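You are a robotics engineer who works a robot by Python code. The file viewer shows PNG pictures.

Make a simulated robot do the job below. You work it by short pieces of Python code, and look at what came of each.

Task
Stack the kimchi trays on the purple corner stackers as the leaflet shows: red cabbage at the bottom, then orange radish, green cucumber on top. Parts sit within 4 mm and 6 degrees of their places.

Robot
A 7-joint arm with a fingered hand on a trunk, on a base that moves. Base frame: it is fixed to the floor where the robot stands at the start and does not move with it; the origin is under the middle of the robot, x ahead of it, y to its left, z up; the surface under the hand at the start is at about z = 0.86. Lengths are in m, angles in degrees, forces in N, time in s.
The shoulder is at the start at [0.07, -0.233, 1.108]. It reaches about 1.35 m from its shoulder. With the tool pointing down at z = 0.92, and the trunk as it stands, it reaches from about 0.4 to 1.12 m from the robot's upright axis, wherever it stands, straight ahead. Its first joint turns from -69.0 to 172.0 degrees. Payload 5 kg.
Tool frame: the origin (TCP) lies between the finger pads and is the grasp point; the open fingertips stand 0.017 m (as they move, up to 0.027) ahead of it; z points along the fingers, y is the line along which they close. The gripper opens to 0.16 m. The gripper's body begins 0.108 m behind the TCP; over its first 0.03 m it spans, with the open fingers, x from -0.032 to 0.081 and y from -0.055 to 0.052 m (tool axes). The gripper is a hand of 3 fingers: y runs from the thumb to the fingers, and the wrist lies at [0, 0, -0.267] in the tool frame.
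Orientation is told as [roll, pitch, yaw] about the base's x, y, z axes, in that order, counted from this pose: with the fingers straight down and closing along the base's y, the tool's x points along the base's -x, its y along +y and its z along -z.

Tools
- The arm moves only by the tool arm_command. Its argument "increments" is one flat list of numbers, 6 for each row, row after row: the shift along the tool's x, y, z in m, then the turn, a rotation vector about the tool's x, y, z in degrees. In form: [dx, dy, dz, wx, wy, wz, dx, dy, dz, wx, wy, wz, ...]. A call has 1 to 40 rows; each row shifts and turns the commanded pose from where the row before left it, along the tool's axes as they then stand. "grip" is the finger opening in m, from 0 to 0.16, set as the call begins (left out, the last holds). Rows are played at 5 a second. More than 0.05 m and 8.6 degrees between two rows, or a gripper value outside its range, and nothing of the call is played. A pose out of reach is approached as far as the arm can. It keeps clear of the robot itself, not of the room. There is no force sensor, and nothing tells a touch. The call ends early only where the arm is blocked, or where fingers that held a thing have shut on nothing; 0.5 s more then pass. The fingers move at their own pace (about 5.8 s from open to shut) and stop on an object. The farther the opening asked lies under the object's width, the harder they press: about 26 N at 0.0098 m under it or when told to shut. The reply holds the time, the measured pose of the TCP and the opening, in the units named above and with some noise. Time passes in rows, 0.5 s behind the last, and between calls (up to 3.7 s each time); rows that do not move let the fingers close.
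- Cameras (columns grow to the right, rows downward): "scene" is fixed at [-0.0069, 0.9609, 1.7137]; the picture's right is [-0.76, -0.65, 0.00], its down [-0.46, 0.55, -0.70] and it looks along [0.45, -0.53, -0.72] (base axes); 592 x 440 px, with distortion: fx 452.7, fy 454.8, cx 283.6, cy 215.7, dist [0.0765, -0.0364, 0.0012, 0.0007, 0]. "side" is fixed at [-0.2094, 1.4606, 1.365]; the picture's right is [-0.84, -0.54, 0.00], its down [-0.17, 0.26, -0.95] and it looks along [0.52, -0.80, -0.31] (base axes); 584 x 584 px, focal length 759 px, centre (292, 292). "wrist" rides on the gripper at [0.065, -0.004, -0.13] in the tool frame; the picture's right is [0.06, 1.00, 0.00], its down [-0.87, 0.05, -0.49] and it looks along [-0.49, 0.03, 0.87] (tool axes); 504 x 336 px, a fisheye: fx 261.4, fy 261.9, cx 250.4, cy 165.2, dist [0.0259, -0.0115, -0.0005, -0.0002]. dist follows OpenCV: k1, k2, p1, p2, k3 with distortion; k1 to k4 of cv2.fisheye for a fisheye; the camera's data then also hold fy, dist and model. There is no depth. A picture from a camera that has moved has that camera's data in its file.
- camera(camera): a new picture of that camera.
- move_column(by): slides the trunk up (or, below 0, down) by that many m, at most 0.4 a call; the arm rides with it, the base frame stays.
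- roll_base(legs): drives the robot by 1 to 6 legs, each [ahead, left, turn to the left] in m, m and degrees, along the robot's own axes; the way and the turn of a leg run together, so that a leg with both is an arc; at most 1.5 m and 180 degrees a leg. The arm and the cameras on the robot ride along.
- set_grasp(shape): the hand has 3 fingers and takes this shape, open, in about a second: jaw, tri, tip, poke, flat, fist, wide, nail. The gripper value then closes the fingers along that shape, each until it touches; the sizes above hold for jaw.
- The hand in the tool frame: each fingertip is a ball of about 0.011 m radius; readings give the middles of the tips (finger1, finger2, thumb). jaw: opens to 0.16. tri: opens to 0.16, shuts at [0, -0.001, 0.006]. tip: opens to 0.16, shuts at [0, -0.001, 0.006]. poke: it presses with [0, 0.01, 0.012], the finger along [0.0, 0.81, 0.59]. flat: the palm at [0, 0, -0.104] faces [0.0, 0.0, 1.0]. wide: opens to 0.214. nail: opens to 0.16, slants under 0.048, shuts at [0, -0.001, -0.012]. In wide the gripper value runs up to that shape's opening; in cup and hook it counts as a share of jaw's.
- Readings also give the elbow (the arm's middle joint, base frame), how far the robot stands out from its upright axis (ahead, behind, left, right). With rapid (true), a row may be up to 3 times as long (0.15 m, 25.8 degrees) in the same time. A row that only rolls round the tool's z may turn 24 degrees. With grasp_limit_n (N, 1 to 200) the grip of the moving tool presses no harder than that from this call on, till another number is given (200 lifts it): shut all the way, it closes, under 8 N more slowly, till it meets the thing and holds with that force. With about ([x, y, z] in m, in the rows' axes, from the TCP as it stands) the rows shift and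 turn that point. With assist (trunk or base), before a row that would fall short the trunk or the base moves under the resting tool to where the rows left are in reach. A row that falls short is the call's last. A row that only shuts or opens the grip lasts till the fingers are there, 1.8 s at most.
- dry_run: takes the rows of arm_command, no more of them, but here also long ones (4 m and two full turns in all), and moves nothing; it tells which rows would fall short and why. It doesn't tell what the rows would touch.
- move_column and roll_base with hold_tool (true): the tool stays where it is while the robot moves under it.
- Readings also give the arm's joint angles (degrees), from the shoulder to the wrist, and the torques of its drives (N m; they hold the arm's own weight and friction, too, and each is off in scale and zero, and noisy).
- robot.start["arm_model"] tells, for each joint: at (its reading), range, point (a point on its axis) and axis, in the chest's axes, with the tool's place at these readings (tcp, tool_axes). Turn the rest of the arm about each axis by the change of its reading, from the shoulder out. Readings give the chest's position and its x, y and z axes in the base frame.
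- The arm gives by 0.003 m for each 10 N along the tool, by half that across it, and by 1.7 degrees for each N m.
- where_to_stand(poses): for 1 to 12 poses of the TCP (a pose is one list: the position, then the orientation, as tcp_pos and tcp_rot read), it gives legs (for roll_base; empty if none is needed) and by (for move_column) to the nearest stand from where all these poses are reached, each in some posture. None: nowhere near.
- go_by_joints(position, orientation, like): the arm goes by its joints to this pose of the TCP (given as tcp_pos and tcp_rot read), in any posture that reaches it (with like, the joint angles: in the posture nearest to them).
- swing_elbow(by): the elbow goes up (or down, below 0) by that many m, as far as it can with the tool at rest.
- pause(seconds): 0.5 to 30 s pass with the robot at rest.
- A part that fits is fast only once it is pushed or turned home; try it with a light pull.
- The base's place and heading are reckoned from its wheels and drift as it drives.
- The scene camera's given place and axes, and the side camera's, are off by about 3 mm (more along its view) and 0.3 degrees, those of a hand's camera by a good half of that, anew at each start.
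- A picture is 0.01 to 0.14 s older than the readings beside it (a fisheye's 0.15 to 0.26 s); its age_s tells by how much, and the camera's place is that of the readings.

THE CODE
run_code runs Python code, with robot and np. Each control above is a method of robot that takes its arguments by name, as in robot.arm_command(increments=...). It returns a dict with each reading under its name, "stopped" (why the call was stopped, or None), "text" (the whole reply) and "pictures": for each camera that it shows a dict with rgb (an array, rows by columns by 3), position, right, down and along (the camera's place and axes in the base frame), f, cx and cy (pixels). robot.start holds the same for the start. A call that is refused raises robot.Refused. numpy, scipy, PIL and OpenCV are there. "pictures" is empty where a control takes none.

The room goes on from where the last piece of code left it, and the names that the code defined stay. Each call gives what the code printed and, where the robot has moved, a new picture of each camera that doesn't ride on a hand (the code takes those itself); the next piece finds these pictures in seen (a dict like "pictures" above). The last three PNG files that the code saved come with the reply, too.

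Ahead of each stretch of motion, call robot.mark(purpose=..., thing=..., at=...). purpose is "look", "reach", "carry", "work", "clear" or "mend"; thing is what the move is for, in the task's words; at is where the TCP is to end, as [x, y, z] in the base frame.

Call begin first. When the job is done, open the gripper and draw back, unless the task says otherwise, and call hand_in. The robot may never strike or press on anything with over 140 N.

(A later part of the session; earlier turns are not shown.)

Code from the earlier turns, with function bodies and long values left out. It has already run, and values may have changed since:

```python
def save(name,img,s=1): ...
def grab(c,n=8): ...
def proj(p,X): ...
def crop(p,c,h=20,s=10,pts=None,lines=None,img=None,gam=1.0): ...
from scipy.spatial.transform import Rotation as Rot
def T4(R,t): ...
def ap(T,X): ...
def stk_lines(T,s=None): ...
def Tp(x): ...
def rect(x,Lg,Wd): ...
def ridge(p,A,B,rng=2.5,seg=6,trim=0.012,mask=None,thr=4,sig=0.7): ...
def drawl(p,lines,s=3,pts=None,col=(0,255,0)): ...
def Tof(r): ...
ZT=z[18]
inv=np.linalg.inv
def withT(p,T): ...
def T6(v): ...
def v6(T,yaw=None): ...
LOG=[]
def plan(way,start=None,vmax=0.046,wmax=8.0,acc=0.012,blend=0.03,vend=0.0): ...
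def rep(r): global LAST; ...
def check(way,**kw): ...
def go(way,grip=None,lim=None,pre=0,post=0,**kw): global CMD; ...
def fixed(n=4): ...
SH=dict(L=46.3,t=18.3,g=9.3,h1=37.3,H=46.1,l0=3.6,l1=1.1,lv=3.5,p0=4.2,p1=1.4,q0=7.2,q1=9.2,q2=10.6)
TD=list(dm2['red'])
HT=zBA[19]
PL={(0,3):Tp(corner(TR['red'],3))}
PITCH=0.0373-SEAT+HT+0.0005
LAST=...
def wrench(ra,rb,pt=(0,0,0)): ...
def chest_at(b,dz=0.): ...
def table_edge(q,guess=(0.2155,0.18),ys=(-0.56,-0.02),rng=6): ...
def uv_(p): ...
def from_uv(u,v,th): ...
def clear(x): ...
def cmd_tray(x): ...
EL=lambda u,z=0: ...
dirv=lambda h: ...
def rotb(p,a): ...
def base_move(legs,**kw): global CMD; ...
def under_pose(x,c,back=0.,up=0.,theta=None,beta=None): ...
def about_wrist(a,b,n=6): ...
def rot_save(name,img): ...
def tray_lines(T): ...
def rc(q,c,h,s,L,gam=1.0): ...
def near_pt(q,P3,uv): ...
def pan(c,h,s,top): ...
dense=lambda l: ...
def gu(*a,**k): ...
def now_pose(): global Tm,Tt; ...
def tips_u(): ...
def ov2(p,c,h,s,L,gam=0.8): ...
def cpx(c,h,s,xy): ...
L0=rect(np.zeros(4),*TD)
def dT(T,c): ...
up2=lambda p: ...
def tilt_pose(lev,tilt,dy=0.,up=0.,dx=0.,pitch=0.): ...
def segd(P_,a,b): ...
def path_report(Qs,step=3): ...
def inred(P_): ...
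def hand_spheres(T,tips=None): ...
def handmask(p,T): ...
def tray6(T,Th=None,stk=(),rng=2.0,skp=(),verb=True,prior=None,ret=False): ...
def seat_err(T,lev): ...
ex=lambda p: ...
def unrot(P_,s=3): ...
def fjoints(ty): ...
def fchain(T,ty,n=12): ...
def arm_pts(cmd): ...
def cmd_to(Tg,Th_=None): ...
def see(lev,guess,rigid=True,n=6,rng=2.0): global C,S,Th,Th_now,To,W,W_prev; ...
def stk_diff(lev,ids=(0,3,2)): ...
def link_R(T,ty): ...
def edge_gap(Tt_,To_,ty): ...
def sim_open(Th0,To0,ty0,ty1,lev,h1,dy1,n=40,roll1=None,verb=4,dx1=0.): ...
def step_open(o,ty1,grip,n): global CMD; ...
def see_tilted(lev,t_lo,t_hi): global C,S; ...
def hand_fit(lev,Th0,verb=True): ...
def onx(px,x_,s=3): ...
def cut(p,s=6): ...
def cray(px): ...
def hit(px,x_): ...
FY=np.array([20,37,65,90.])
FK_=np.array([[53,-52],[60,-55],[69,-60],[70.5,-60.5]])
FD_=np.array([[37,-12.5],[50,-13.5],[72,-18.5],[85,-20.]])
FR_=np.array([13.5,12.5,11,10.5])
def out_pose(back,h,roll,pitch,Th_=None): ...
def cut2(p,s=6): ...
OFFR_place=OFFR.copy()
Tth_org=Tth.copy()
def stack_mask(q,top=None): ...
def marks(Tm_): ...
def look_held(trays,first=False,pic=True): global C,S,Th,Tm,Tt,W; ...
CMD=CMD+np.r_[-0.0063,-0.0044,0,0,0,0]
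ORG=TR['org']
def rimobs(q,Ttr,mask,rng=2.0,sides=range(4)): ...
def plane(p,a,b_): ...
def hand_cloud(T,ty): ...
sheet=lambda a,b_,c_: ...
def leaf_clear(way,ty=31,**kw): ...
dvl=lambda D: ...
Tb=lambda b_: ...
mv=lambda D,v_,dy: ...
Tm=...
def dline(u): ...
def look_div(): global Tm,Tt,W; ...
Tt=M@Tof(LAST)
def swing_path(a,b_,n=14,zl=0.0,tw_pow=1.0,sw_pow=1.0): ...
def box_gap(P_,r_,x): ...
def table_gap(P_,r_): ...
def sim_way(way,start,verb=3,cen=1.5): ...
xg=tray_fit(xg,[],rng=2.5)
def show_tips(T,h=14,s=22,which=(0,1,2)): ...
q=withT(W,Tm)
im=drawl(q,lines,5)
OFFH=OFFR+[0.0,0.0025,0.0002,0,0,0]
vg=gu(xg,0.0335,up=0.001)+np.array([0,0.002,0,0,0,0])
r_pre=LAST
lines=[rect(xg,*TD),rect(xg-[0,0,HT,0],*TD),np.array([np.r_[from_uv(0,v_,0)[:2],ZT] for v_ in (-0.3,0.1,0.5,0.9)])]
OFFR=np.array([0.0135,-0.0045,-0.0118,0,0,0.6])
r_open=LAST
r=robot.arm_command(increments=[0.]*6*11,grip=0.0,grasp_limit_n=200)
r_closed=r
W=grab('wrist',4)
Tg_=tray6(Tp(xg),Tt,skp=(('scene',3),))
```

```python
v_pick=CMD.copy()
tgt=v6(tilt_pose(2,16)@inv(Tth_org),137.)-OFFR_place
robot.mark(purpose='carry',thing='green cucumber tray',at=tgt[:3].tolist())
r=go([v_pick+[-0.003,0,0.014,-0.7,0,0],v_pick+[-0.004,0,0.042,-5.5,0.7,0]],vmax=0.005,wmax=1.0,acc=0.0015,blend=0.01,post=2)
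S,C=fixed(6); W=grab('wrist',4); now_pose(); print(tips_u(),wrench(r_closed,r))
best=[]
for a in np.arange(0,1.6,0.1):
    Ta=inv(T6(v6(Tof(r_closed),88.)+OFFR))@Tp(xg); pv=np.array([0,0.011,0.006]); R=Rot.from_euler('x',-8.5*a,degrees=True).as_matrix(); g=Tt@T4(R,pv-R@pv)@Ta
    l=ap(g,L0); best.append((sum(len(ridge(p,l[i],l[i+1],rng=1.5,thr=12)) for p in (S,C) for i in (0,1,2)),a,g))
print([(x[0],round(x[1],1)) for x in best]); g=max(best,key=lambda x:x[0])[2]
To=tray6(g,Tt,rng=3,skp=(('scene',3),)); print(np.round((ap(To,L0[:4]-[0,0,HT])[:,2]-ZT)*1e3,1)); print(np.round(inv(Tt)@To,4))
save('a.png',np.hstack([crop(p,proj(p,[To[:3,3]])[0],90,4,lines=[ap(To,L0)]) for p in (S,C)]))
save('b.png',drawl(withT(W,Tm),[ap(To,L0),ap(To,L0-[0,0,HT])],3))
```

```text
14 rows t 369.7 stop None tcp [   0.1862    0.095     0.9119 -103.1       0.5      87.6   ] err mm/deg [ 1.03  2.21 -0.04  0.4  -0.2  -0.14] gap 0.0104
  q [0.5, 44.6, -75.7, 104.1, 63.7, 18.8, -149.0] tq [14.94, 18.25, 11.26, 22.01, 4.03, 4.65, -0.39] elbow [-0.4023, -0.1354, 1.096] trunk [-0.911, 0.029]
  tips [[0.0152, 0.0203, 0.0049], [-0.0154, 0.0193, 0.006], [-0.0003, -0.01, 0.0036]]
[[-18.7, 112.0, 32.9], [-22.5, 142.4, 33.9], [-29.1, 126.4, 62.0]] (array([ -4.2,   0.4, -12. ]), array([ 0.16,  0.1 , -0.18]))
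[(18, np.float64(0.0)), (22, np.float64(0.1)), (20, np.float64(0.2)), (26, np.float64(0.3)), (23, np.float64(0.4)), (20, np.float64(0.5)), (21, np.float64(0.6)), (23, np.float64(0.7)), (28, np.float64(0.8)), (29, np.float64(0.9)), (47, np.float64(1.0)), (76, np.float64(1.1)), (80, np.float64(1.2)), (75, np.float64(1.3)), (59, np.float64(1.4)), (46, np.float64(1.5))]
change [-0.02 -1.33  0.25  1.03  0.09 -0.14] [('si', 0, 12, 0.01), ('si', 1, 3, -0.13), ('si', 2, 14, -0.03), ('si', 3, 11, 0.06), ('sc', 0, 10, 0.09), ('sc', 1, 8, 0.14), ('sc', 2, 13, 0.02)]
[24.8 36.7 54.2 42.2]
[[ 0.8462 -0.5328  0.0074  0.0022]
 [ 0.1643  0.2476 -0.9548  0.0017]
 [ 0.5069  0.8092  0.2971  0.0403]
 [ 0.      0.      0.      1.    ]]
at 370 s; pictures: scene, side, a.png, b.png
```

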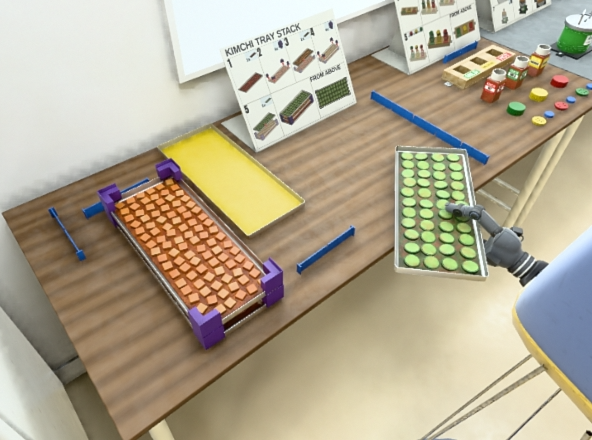

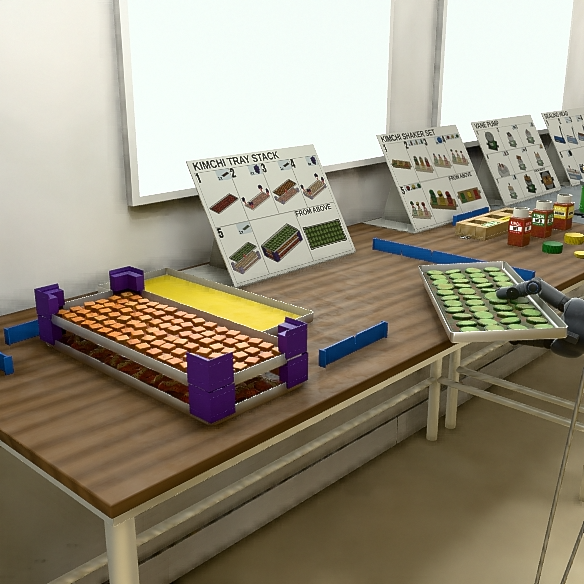

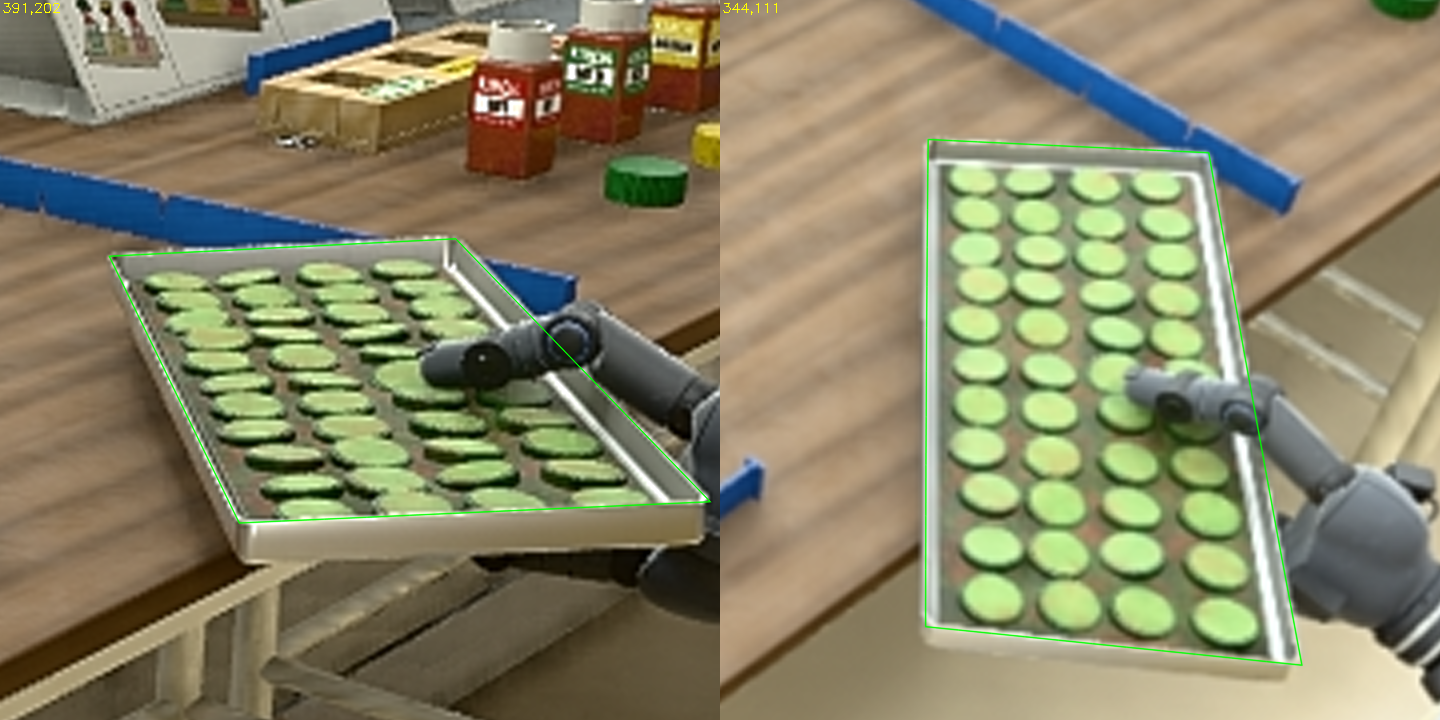

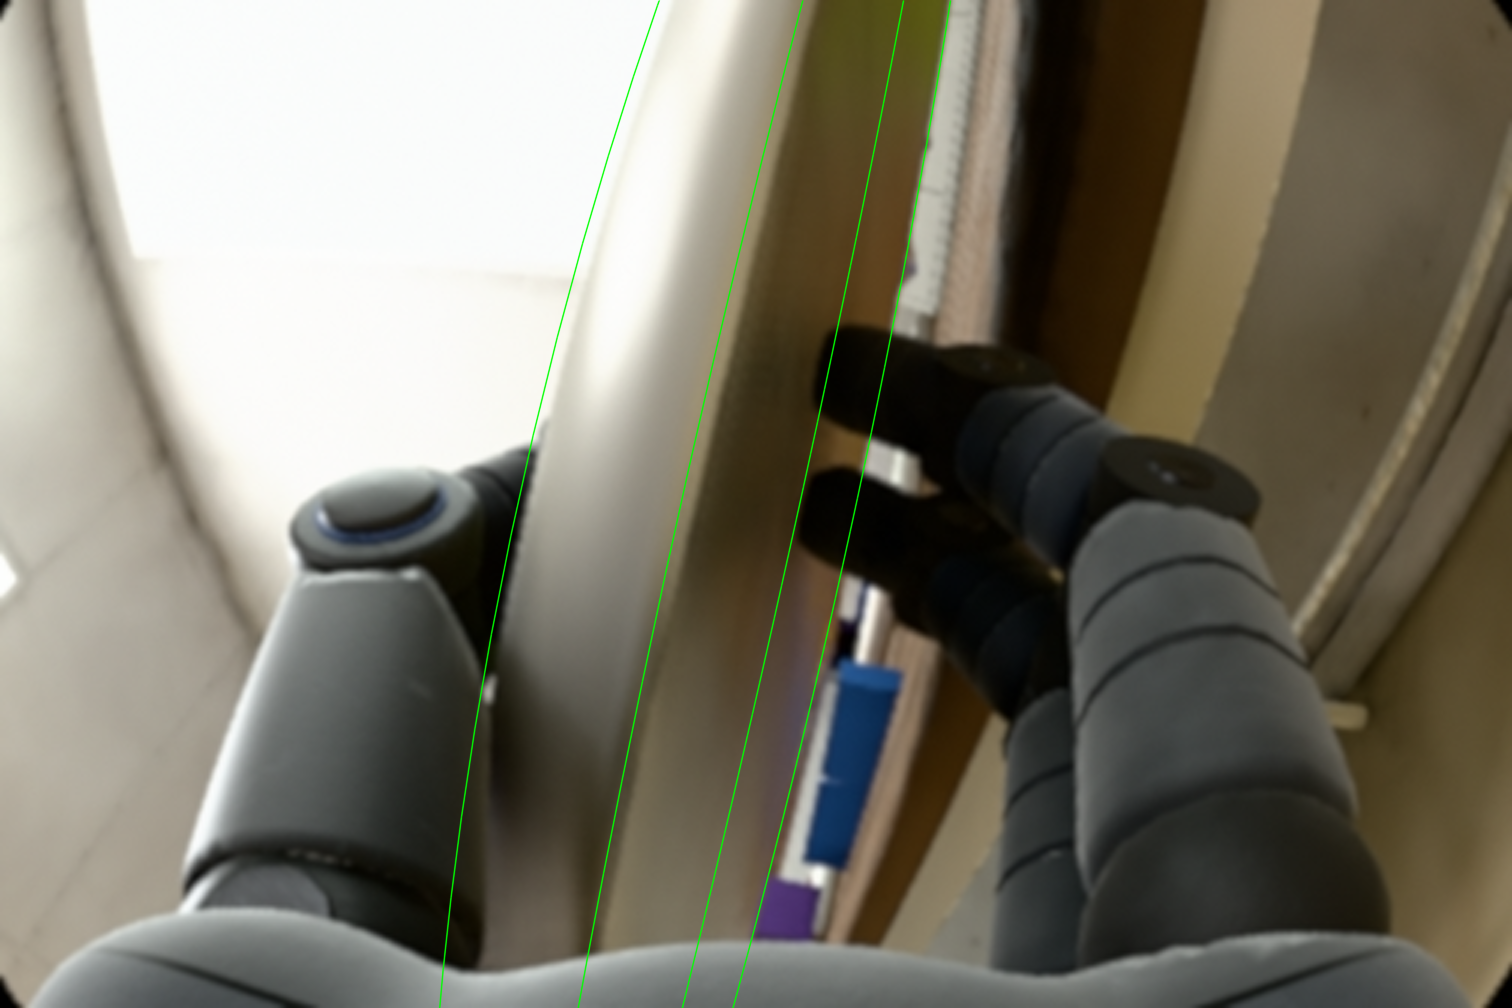

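```python
Tth=inv(Tt)@To; Tth[1,3]+=0.001
print('tips under tray bottom',(ap(inv(Tth),np.array(LAST['fingertips']))+[0,0,HT])*1e3)
print('org:',(ap(inv(Tth_org),np.array([[0.015,0.022,0.006],[-0.015,0.021,0.006],[0,-0.012,0.004]]))+[0,0,HT])*1e3)
OFFH=np.array([0.014,0.003,-0.0105,0.5,-0.3,0.9])
OFFP=np.array([0.0138,0.0075,-0.0100,0.6,-0.4,1.0])
hov=v6(tilt_pose(2,13,up=0.050,dy=-0.002)@inv(Tth),137.)-OFFP; print(hov)
a=CMD.copy()
def mixv(t,z,yt=None): 
    v=a+(hov-a)*t; v[2]=z
    if yt is not None: v[3:5]=(a+(hov-a)*yt)[3:5]
    return v
way=[mixv(0.03,0.975,-0.15),mixv(0.22,1.035,-0.15),mixv(0.6,1.052,0.3),hov]
KW=dict(vmax=0.031,wmax=3.3,acc=0.004,blend=0.12)
rows,Qs=plan(way,**KW); print(len(rows)); path_report(Qs,3); print(check(way,**KW))
GB=np.array([[x,y,-HT] for x in np.linspace(-1,1,25)*TD[0]/2 for y in np.linspace(-1,1,11)*TD[1]/2])
def stack_gap(P_,r_):
    X=inred(P_); out=[]
    for sx in (1,-1):
        for sy in (1,-1):
            c=np.array([sx*(TD[0]/2*1e3-17),sy*(TD[1]/2*1e3-17),53.5]); out.append((np.linalg.norm(np.maximum(np.abs(X-c)-[27,27,53.5],0),axis=1)-r_).min())
    d=(np.linalg.norm(np.maximum(np.abs(X-[0,0,34])-[TD[0]*500,TD[1]*500,34.3],0),axis=1)-r_).min()
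    return round(min(out)),round(d)
for k,v in enumerate(Qs):
    if k%2==0 or k==len(Qs)-1:
        T_=T6(v+OFFH); P_,r_=hand_cloud(T_,20); print(k,'tray',stack_gap(ap(T_@Tth,GB),0),'hand',stack_gap(P_,r_),'table %.0f'%table_gap(P_,r_),'tilt %.1f'%np.degrees(np.arccos((T_@Tth)[2,2])))
```

```text
tips under tray bottom [[ -3.9916 -31.1958  -7.7274]
 [-29.4916 -14.2484  -6.6737]
 [-22.7452 -31.4909  20.7023]]
org: [[ -8.6905 -25.9124  -7.5707]
 [-34.2903 -10.2394  -7.6318]
 [-28.4173 -27.1296  23.9629]]
[  0.5747   0.5493   1.0449 -96.8175   7.7032 136.8654]
29
0 axis 0.337 leaf 0.276 low 24 | knuckle u -72 z -24 | wrist u -288 z -54 | J5 u -382 z -55 [   0.   45.  -75.  104.   63.   19. -148.]
3 axis 0.338 leaf 0.270 low 42 | knuckle u -67 z -7 | wrist u -283 z -38 | J5 u -377 z -39 [   1.   45.  -75.  106.   62.   19. -150.]
6 axis 0.340 leaf 0.249 low 87 | knuckle u -50 z 37 | wrist u -264 z 4 | J5 u -358 z -1 [   3.   46.  -75.  111.   58.   16. -153.]
9 axis 0.352 leaf 0.204 low 133 | knuckle u -12 z 82 | wrist u -221 z 49 | J5 u -312 z 38 [   8.   44.  -77.  115.   51.   12. -156.]
12 axis 0.378 leaf 0.155 low 151 | knuckle u 33 z 103 | wrist u -165 z 72 | J5 u -252 z 57 [  14.   40.  -78.  115.   43.    8. -156.]
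15 axis 0.416 leaf 0.129 low 157 | knuckle u 80 z 112 | wrist u -104 z 85 | J5 u -185 z 67 [  21.   35.  -80.  112.   36.    5. -155.]
18 axis 0.464 leaf 0.119 low 158 | knuckle u 129 z 116 | wrist u -40 z 95 | J5 u -112 z 77 [  27.   28.  -81.  106.   28.    3. -152.]
21 axis 0.519 leaf 0.128 low 155 | knuckle u 178 z 116 | wrist u 29 z 102 | J5 u -36 z 87 [  33.   22.  -83.   99.   21.    4. -149.]
24 axis 0.571 leaf 0.204 low 150 | knuckle u 221 z 115 | wrist u 89 z 106 | J5 u 29 z 97 [  38.   16.  -84.   91.   16.    6. -146.]
27 axis 0.600 leaf 0.253 low 148 | knuckle u 244 z 115 | wrist u 122 z 109 | J5 u 64 z 103 [  41.   12.  -85.   86.   13.    9. -144.]
29 axis 0.606 leaf 0.263 low 147 | knuckle u 248 z 115 | wrist u 128 z 109 | J5 u 70 z 104 [  41.   11.  -85.   85.   13.    9. -144.]
every row is in reach
0 tray (240, 254) hand (427, 438) table 24 tilt 4.3
2 tray (237, 251) hand (423, 434) table 27 tilt 4.2
4 tray (227, 241) hand (411, 422) table 39 tilt 3.9
6 tray (208, 226) hand (387, 399) table 55 tilt 3.6
8 tray (179, 203) hand (346, 361) table 73 tilt 3.5
10 tray (146, 176) hand (298, 315) table 93 tilt 3.7
12 tray (110, 145) hand (249, 268) table 101 tilt 4.3
14 tray (78, 117) hand (200, 222) table 100 tilt 5.1
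16 tray (63, 102) hand (154, 176) table 104 tilt 6.1
18 tray (60, 96) hand (114, 133) table 105 tilt 7.3
20 tray (51, 88) hand (88, 96) table 105 tilt 8.8
22 tray (50, 85) hand (78, 64) table 109 tilt 10.4
24 tray (45, 82) hand (67, 47) table 112 tilt 11.6
26 tray (42, 80) hand (64, 46) table 113 tilt 12.5
28 tray (40, 79) hand (66, 45) table 114 tilt 12.9
29 tray (40, 78) hand (66, 45) table 114 tilt 13.0
at 370 s; pictures: scene, side
```

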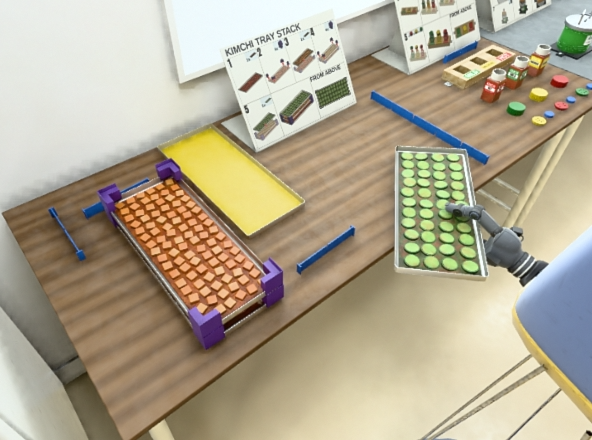

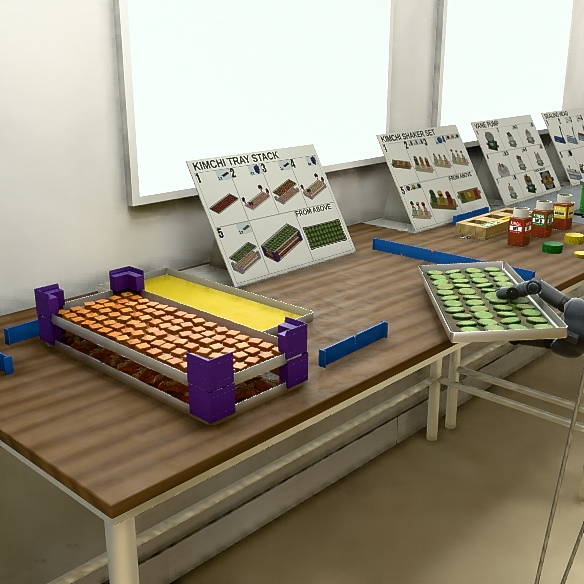

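```python
S_ref,REF_C=fixed(10); W_lift=W
hov=v6(tilt_pose(2,15,up=0.034,dy=-0.002)@inv(Tth),137.)-OFFP
way=[mixv(0.03,0.975,-0.15),mixv(0.22,1.035,-0.15),mixv(0.6,1.050,0.25),mixv(0.92,1.046,0.85),hov]
rows,Qs=plan(way,**KW)
g_=[(stack_gap(ap(T6(v+OFFP)@Tth,GB),0),stack_gap(*hand_cloud(T6(v+OFFP),20))) for v in Qs]; print(np.array(g_).min(0))
assert np.array(g_).min()>20
r=go(way,post=3,**KW)
OFFR=OFFR_place.copy(); OFFR[5]=1.0; OFFR[1]=0.006
now_pose(); B,e=see(2,Tt@Tth,rng=4.0)
```

```text
[[25 63]
 [57 35]]
32 rows t 376.2 stop None tcp [  0.579    0.5507   1.0317 -95.       8.6    136.9   ] err mm/deg [ 4.02  0.02 -1.4   0.09 -0.14 -0.2 ] gap 0.0111
  q [41.2, 11.3, -84.9, 85.4, 11.7, 7.5, -145.4] tq [48.63, -15.39, 21.9, 22.08, 5.76, 3.91, -0.3] elbow [0.0461, -0.0147, 1.1072] trunk [-0.911, 0.029]
  tips [[0.0152, 0.0203, 0.0049], [-0.0154, 0.0193, 0.006], [-0.0003, -0.01, 0.0036]]
change [ 1.4  -0.19  2.41 -0.69 -0.63 -0.58] [('si', 0, 14, -0.09), ('si', 1, 10, 0.12), ('si', 2, 10, 0.21), ('si', 3, 28, -0.08), ('sc', 0, 11, -0.17), ('sc', 1, 12, -0.56), ('sc', 2, 15, -0.19), ('sc', 3, 26, 0.0)]
tilt 15.69 pitch -0.53 yaw -0.61  bottom corners off their seats: {'FL': [6.7, -5.4, 35.7], 'FR': [4.2, 1.7, 87.5], 'NR': [4.3, 6.6, 83.2], 'NL': [6.7, -0.5, 31.4]}
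hand minus reading [14.67  6.35 -7.82  0.82  0.55  0.64]
at 376 s; pictures: scene, side, a.png, b.png, c.png
```

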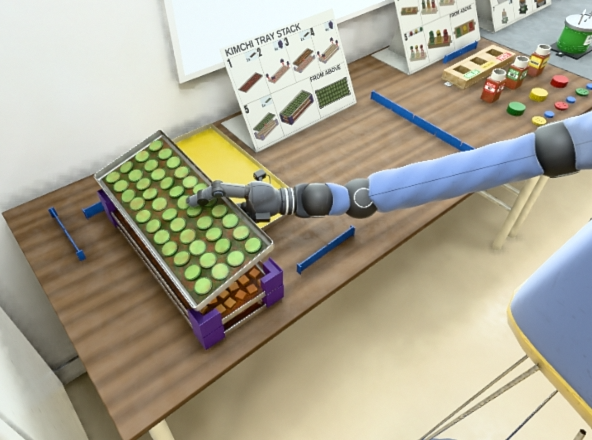

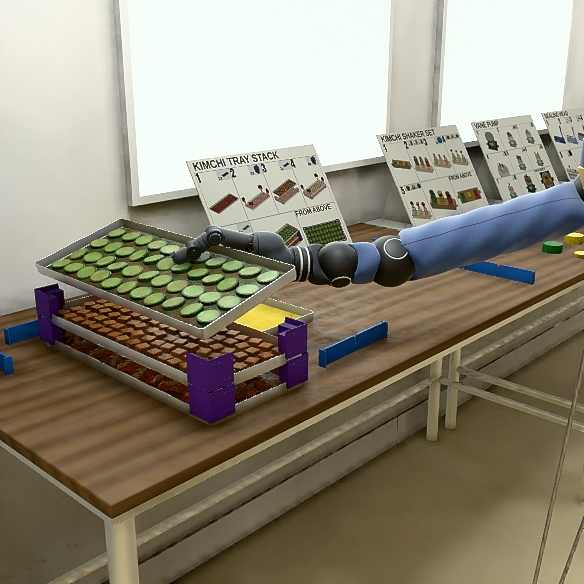

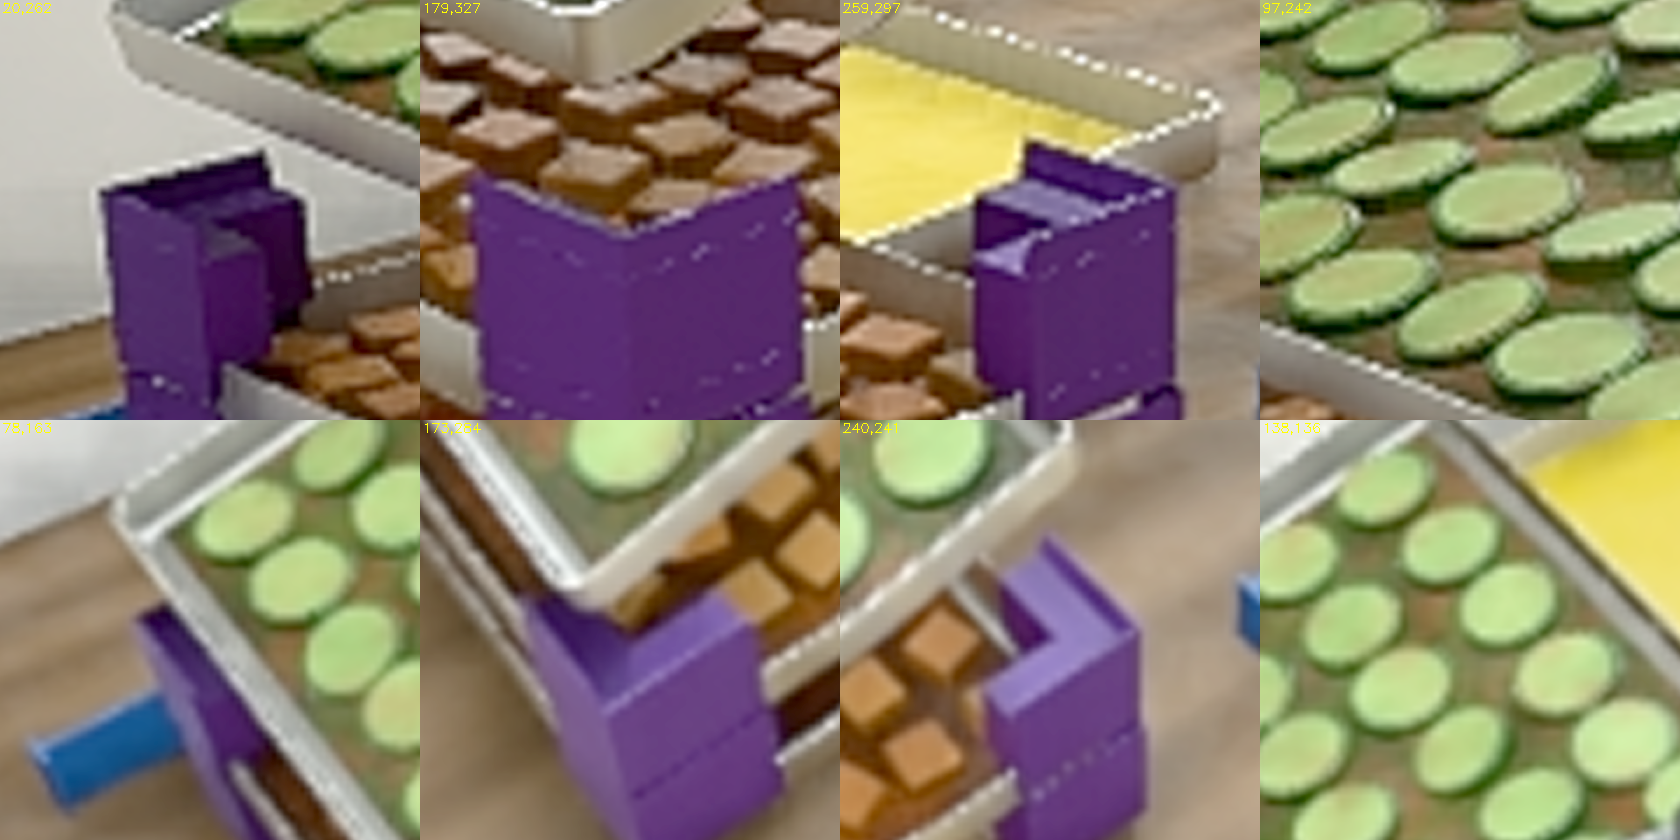

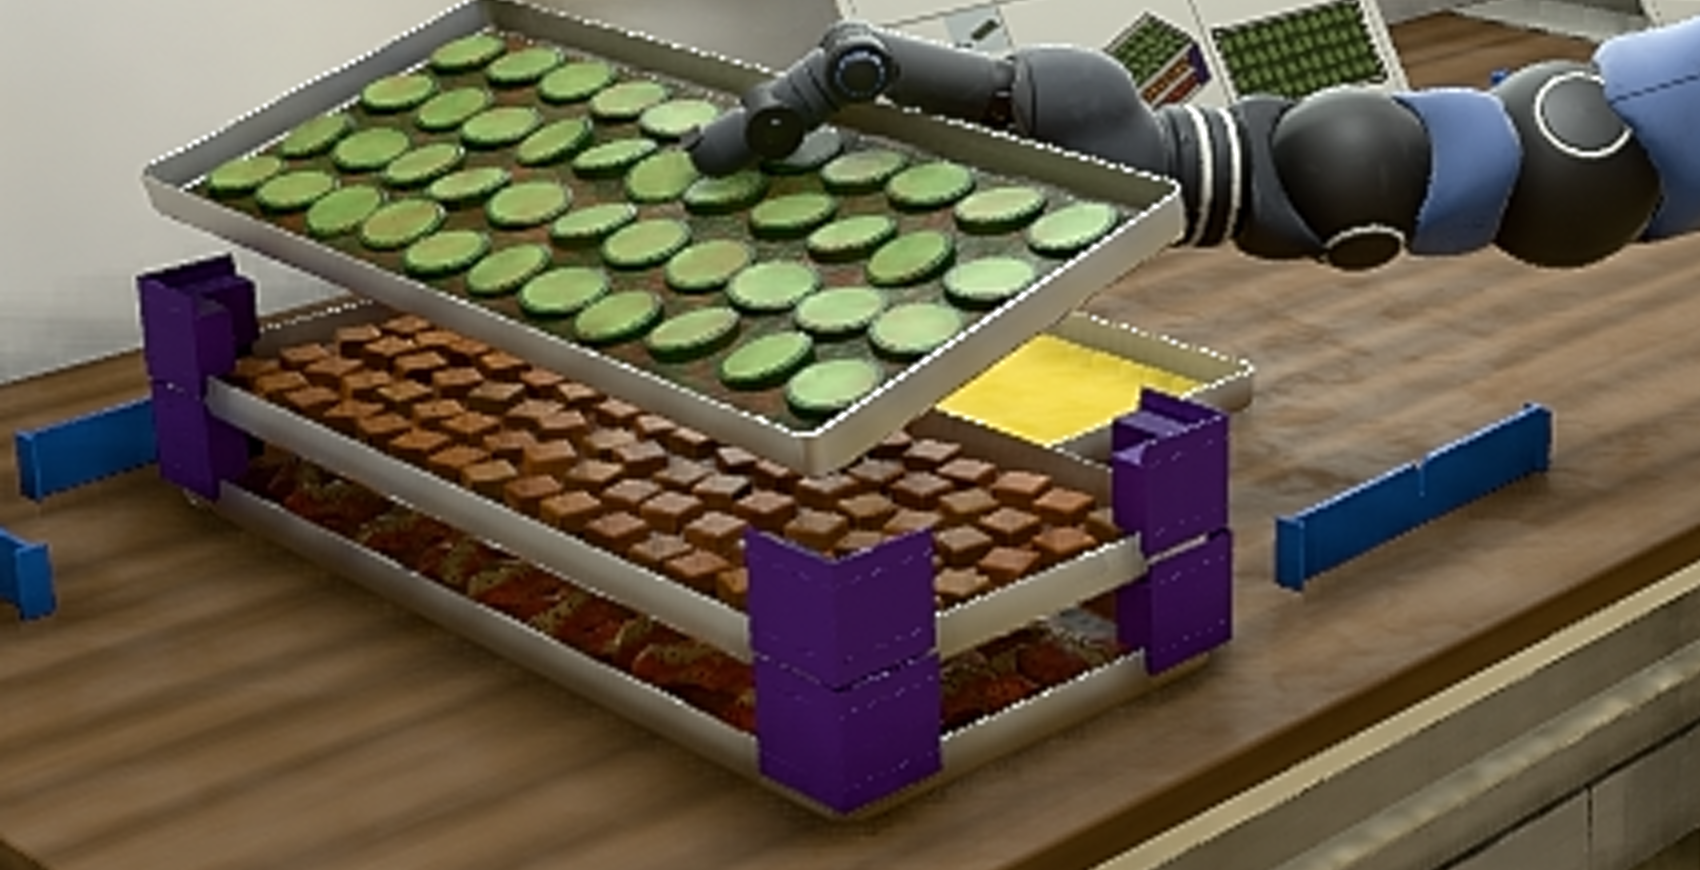

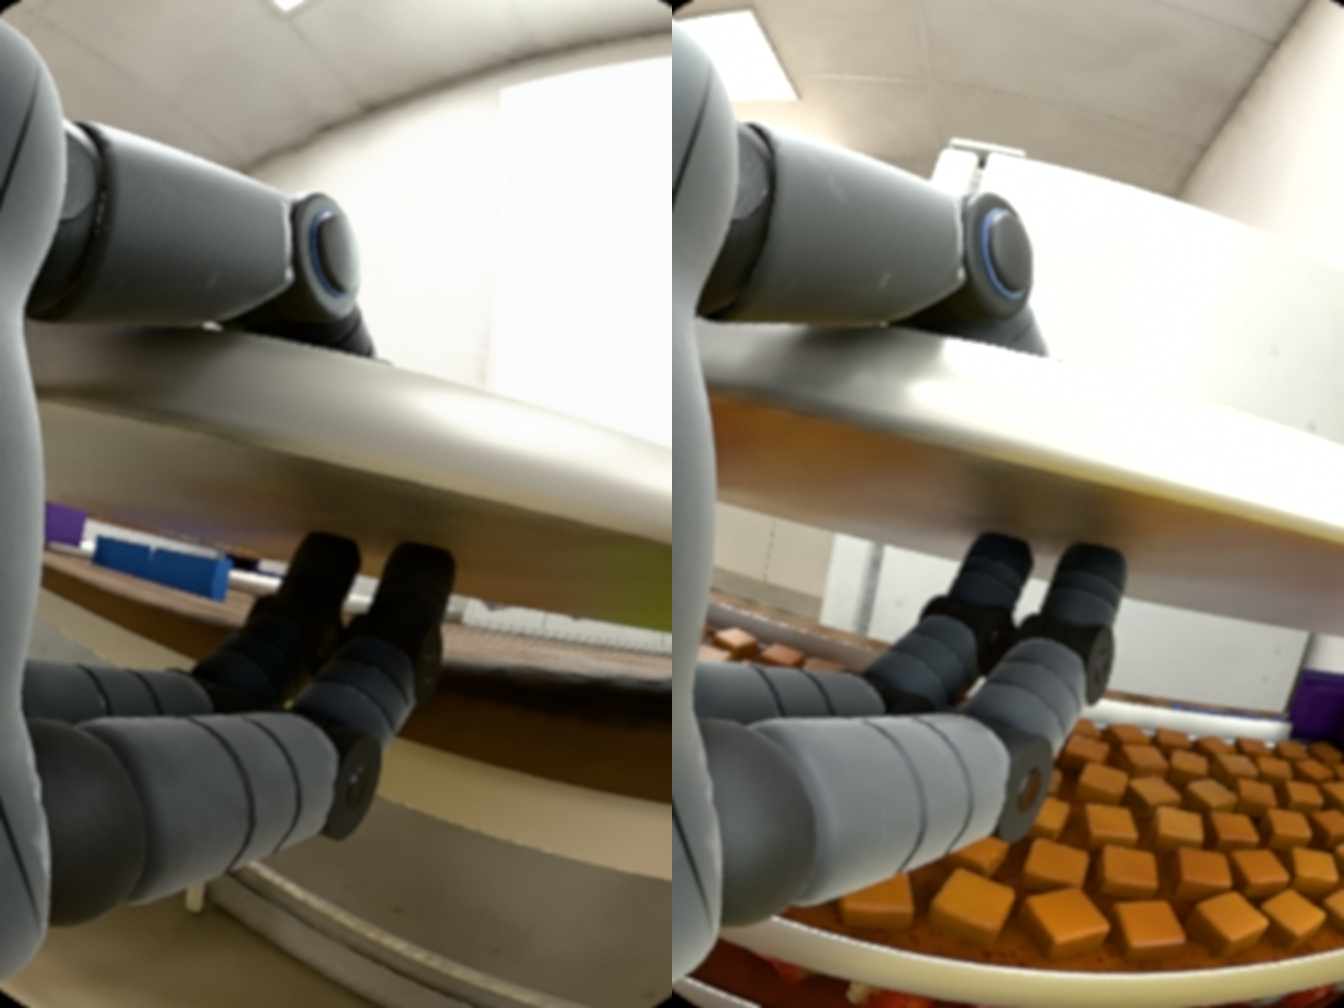

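```python
for k in sorted(PL):
    print(k,np.round(inred(PL[k][None,:3,3])[0]-L0[k[1]]*1e3,1))
print('orange',seat_err(Tp(ORG),1)[1])
Hh=T6(v6(Tof(LAST),CMD[5])+OFFR)
for sk in ((),(('scene',1),),(('scene',1),('scene',3)),(('scene',1),('scene',0))):
    T_=tray6(To,Hh,skp=sk,rng=1.5); seat_err(T_,2)
save('a.png',crop(S,(165,280),140,6,lines=[ap(To,L0)])[380:1250]); save('b.png',crop(C,(183,218),95,7,lines=[ap(To,L0)]))
```

```text
(0, 0) [ 5.3  5.3 11. ]
(0, 1) [ 5.3 -5.3 11. ]
(0, 2) [-5.3 -5.3 11. ]
(0, 3) [-5.3  5.3 11. ]
(1, 0) [ 5.3  6.1 60. ]
(1, 1) [ 5.  -4.5 60. ]
(1, 2) [-5.6 -3.8 60. ]
(1, 3) [-5.3  6.8 60. ]
tilt -0.00 pitch 0.00 yaw -0.09  bottom corners off their seats: {'FL': [0.0, 0.8, 0.2], 'FR': [-0.3, 0.8, 0.2], 'NR': [-0.3, 1.5, 0.2], 'NL': [0.0, 1.5, 0.2]}
orange [ 0.      0.     -0.0871]
change [-0.02 -0.01  0.   -0.01  0.   -0.  ] [('si', 0, 14, -0.05), ('si', 1, 10, 0.15), ('si', 2, 10, 0.2), ('si', 3, 28, -0.1), ('sc', 0, 11, -0.09), ('sc', 1, 12, -0.56), ('sc', 2, 15, -0.2), ('sc', 3, 26, 0.0)]
tilt 15.70 pitch -0.53 yaw -0.61  bottom corners off their seats: {'FL': [6.7, -5.4, 35.7], 'FR': [4.2, 1.7, 87.5], 'NR': [4.3, 6.6, 83.3], 'NL': [6.7, -0.5, 31.4]}
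change [-0.1   0.21  0.1   0.01 -0.01  0.07] [('si', 0, 14, -0.05), ('si', 1, 10, 0.05), ('si', 2, 10, 0.2), ('si', 3, 28, -0.1), ('sc', 0, 11, -0.09), ('sc', 2, 15, -0.19), ('sc', 3, 26, 0.09)]
tilt 15.68 pitch -0.52 yaw -0.53  bottom corners off their seats: {'FL': [6.5, -4.9, 35.7], 'FR': [4.3, 2.3, 87.5], 'NR': [4.3, 6.6, 83.3], 'NL': [6.5, -0.6, 31.5]}
change [-1.14  1.42  1.05  0.07  0.03  0.13] [('si', 0, 14, 0.1), ('si', 1, 11, -0.0), ('si', 2, 9, -0.02), ('si', 3, 28, -0.0), ('sc', 0, 11, -0.17), ('sc', 2, 15, -0.0)]
tilt 15.61 pitch -0.46 yaw -0.49  bottom corners off their seats: {'FL': [5.3, -3.2, 36.1], 'FR': [3.3, 3.8, 87.7], 'NR': [3.4, 7.8, 84.0], 'NL': [5.4, 0.7, 32.4]}
change [-0.32  0.19  0.11 -0.04  0.04  0.06] [('si', 0, 14, -0.14), ('si', 1, 10, 0.06), ('si', 2, 9, 0.21), ('si', 3, 28, -0.09), ('sc', 2, 15, -0.1), ('sc', 3, 26, 0.09)]
tilt 15.73 pitch -0.48 yaw -0.56  bottom corners off their seats: {'FL': [6.3, -5.1, 35.5], 'FR': [4.0, 2.1, 87.4], 'NR': [4.0, 6.7, 83.6], 'NL': [6.3, -0.5, 31.6]}
at 376 s; pictures: a.png, b.png
```

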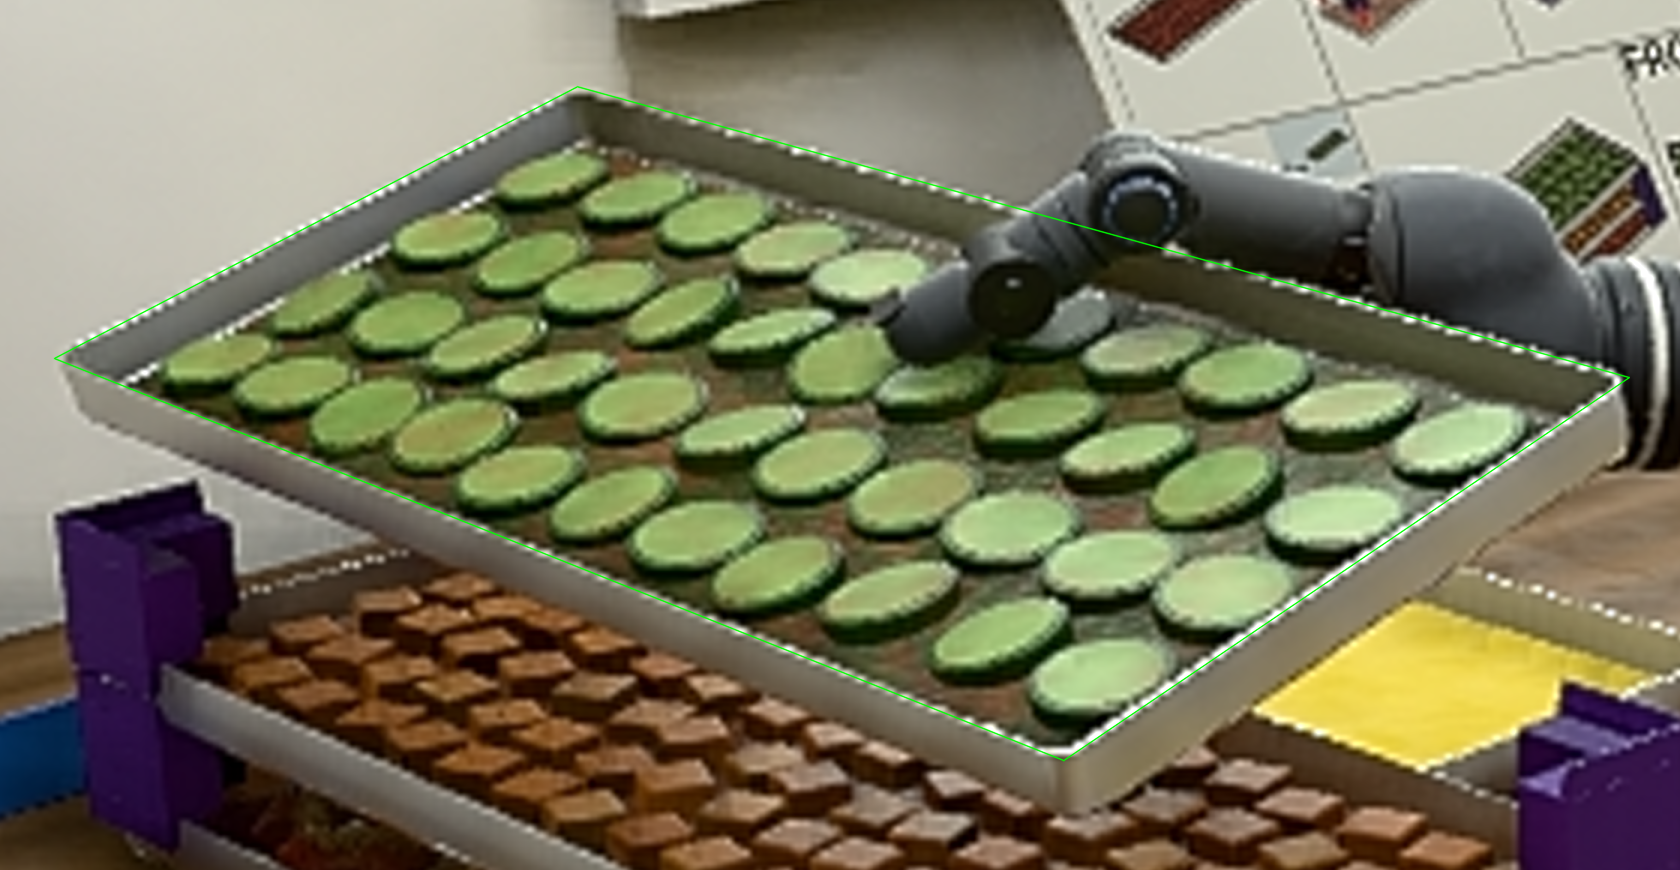

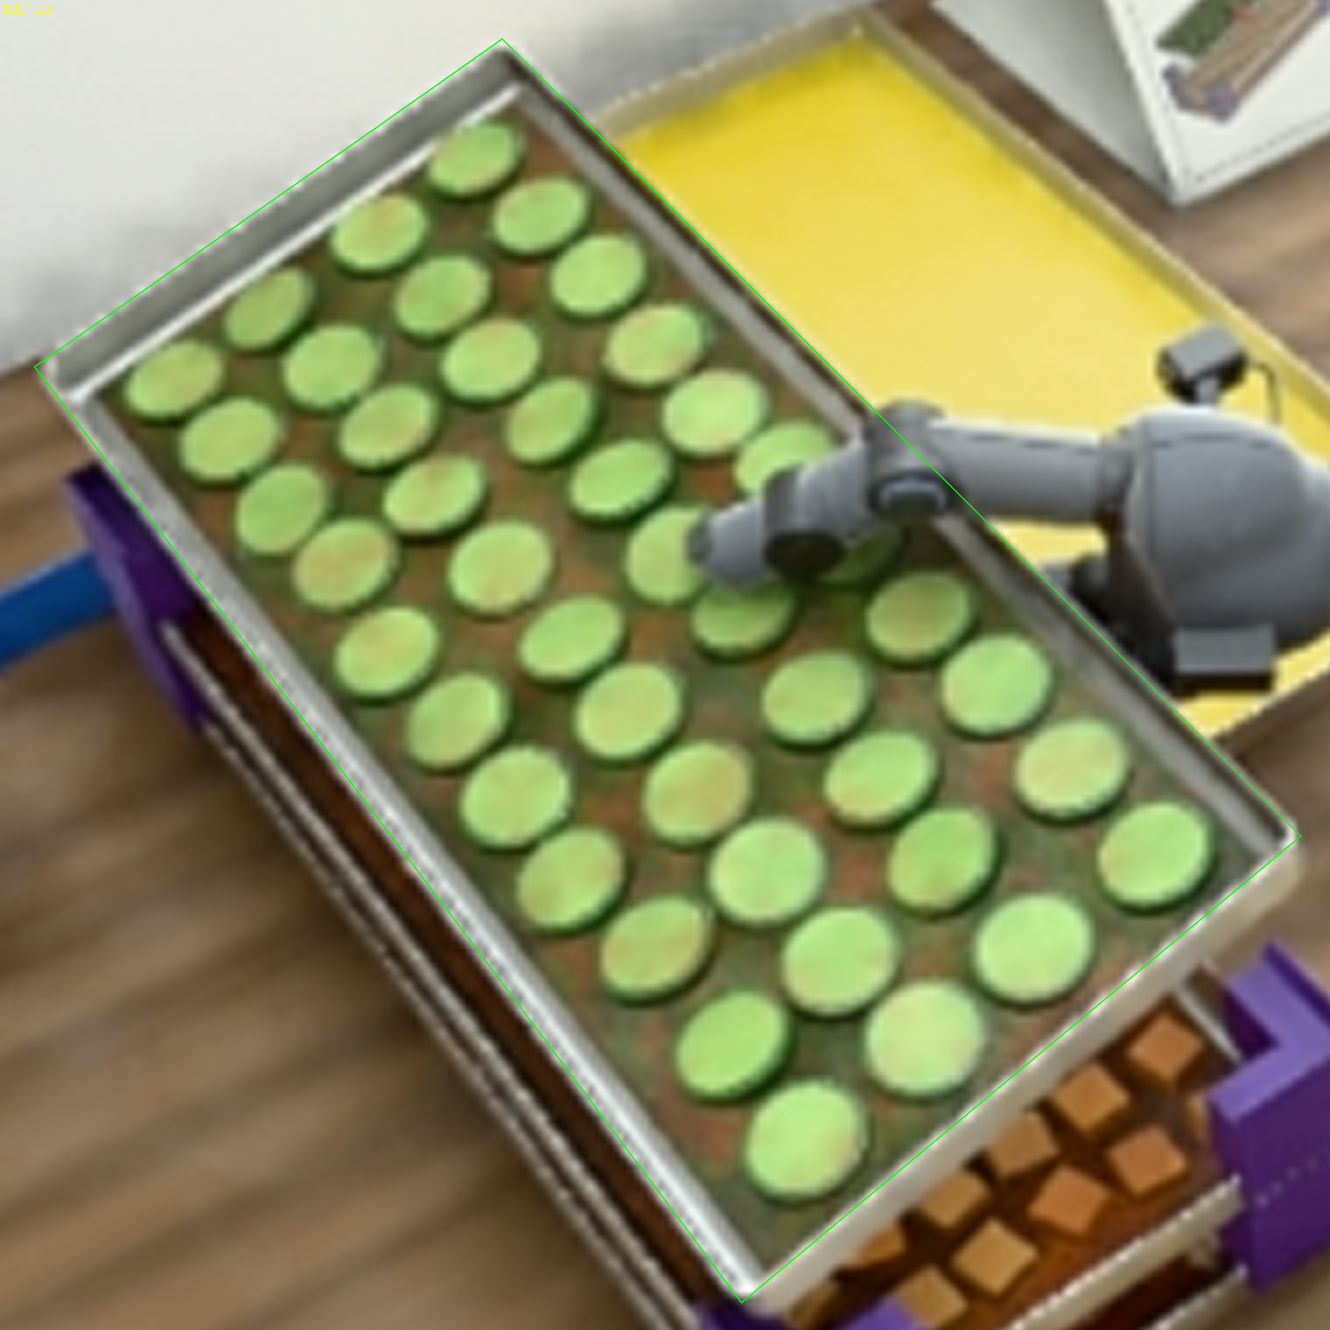

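```python
print(SH,FY,FK_,FD_,FR_)
def rim_gap(T,ty,lev=2):
    P_,r_=fchain(T,ty,30); X=inred(P_); zr=(PITCH*(lev-1)+HT)*1e3
    return (np.hypot(X[:,1]+TD[1]*500-1,X[:,2]-zr)-r_).min(),(X[:,2]-r_).min()-PITCH*(lev-1)*1e3
for t in (15,16,17,18):
    T_=tilt_pose(2,t,dy=-0.002)@inv(Tth); v=v6(T_,137); print(t,np.round(v,4),'h',round((v[2]-ZT-PITCH)*1e3,1),np.round(rim_gap(T_,20),1),stack_gap(*hand_cloud(T_,20)),np.round(inred(ap(T_,np.array(LAST['fingertips']))),1).tolist())
T_=tilt_pose(1,17,dy=-0.003)@inv(Tth_org); v=v6(T_,137); print('org',np.round(v,4),'h',round((v[2]-ZT)*1e3,1),np.round(rim_gap(T_,22,1),1))
for i in range(104,113):
    c,r_=LOG[i]; T_=T6(v6(Tof(r_),137)+OFFR_place); ty=np.mean([t[1] for t in r_['fingertips'][:2]])*1e3
    print(i,np.round(v6(T_,137),4),'h',round((T_[2,3]-ZT)*1e3,1),round(ty,1),np.round(rim_gap(T_,ty,1),1),r_['joint torques'],np.round(inred(ap(T_,np.array(r_['fingertips'])))[:2],1).tolist())
```

```text
{'L': 46.3, 't': 18.3, 'g': 9.1, 'h1': 37.3, 'H': 46.1, 'l0': 3.6, 'l1': 1.1, 'lv': 3.5, 'p0': 3.2, 'p1': 2.3, 'q0': 7.3, 'q1': 8.0, 'q2': 10.6} [20. 37. 65. 90.] [[ 53.  -52. ]
 [ 60.  -55. ]
 [ 69.  -60. ]
 [ 70.5 -60.5]] [[ 37.  -12.5]
 [ 50.  -13.5]
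 [ 72.  -18.5]
 [ 85.  -20. ]] [13.5 12.5 11.  10.5]
15 [  0.5888   0.5582   0.9891 -94.4931   8.3433 138.1002] h 91.6 [ 7.9 20.9] (43, 1) [[-4.0, -30.9, 123.0], [-29.5, -14.2, 119.6], [-22.7, -23.8, 150.5]]
16 [  0.5889   0.5589   0.9912 -93.6276   8.8606 138.2296] h 93.7 [11.  23.7] (44, 4) [[-4.0, -30.4, 125.2], [-29.5, -13.8, 121.5], [-22.7, -22.9, 152.6]]
17 [  0.5891   0.5597   0.9933 -92.7596   9.3759 138.3672] h 95.8 [14.1 26.5] (45, 7) [[-4.0, -29.9, 127.3], [-29.5, -13.4, 123.4], [-22.7, -21.9, 154.6]]
18 [  0.5892   0.5605   0.9954 -91.889    9.889  138.5129] h 97.9 [17.1 29.2] (47, 10) [[-4.0, -29.4, 129.5], [-29.5, -12.9, 125.2], [-22.7, -20.9, 156.6]]
org [  0.5842   0.5642   0.9444 -91.7306  10.8023 138.9377] h 95.8 [15.  26.1]
104 [  0.5851   0.5661   0.9574 -92.38    10.25   139.25  ] h 108.7 22.2 [27.3 38.4] [35.51, -27.16, 16.09, 29.4, 4.41, 5.41, -0.52] [[-8.5, -23.2, 89.5], [-33.1, -9.1, 84.8]]
105 [  0.5836   0.5647   0.954  -91.78    10.95   138.85  ] h 105.3 22.2 [24.2 35.5] [34.51, -28.08, 17.36, 28.47, 4.23, 5.25, -0.4] [[-9.6, -25.3, 86.3], [-34.1, -11.1, 81.2]]
106 [  0.5849   0.5638   0.9494 -91.78    11.15   138.35  ] h 100.7 22.2 [19.7 30.9] [34.65, -28.22, 16.86, 28.95, 4.46, 5.5, -0.51] [[-8.1, -26.2, 81.8], [-32.5, -11.8, 76.6]]
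107 [  0.5838   0.5638   0.9447 -91.48    10.75   138.95  ] h 96.0 22.2 [15.4 26.5] [35.83, -25.58, 15.98, 29.25, 4.27, 5.25, -0.51] [[-9.3, -26.2, 76.9], [-33.9, -12.0, 71.9]]
108 [  0.5829   0.5605   0.9433 -90.38     6.75   139.05  ] h 94.6 40.2 [ 5.4 18.6] [31.95, -23.24, 13.77, 24.66, 3.04, 3.92, -0.19] [[-8.8, -29.9, 55.6], [-35.0, -15.5, 53.7]]
109 [  0.5808   0.5595   0.9511 -91.28     3.45   138.05  ] h 102.4 49.0 [ 7.9 23.2] [32.8, -25.24, 14.21, 26.7, 3.34, 4.3, -0.33] [[-11.4, -30.7, 54.7], [-38.1, -15.2, 52.7]]
110 [  0.5752   0.5522   0.9591 -91.98     1.05   138.45  ] h 110.4 72.3 [ 7.1 22.9] [25.42, -14.98, 8.29, 18.1, 0.88, 1.5, 0.07] [[-16.8, -35.9, 37.6], [-41.7, -20.6, 39.3]]
111 [  0.5545   0.5332   0.9609 -91.28     0.45   137.85  ] h 112.2 77.5 [ 4.9 22. ] [25.1, -8.28, 8.15, 14.14, 0.74, 0.29, -0.05] [[-34.5, -58.3, 33.4], [-59.8, -43.1, 36.4]]
112 [  0.4897   0.4634   0.9601 -91.18     0.35   137.85  ] h 111.4 74.3 [24.1 23.1] [25.91, -6.66, 9.98, 18.15, 1.41, 1.62, -0.3] [[-84.7, -139.4, 37.5], [-110.8, -124.1, 37.1]]
at 376 s; pictures: none, as the robot has not moved
```

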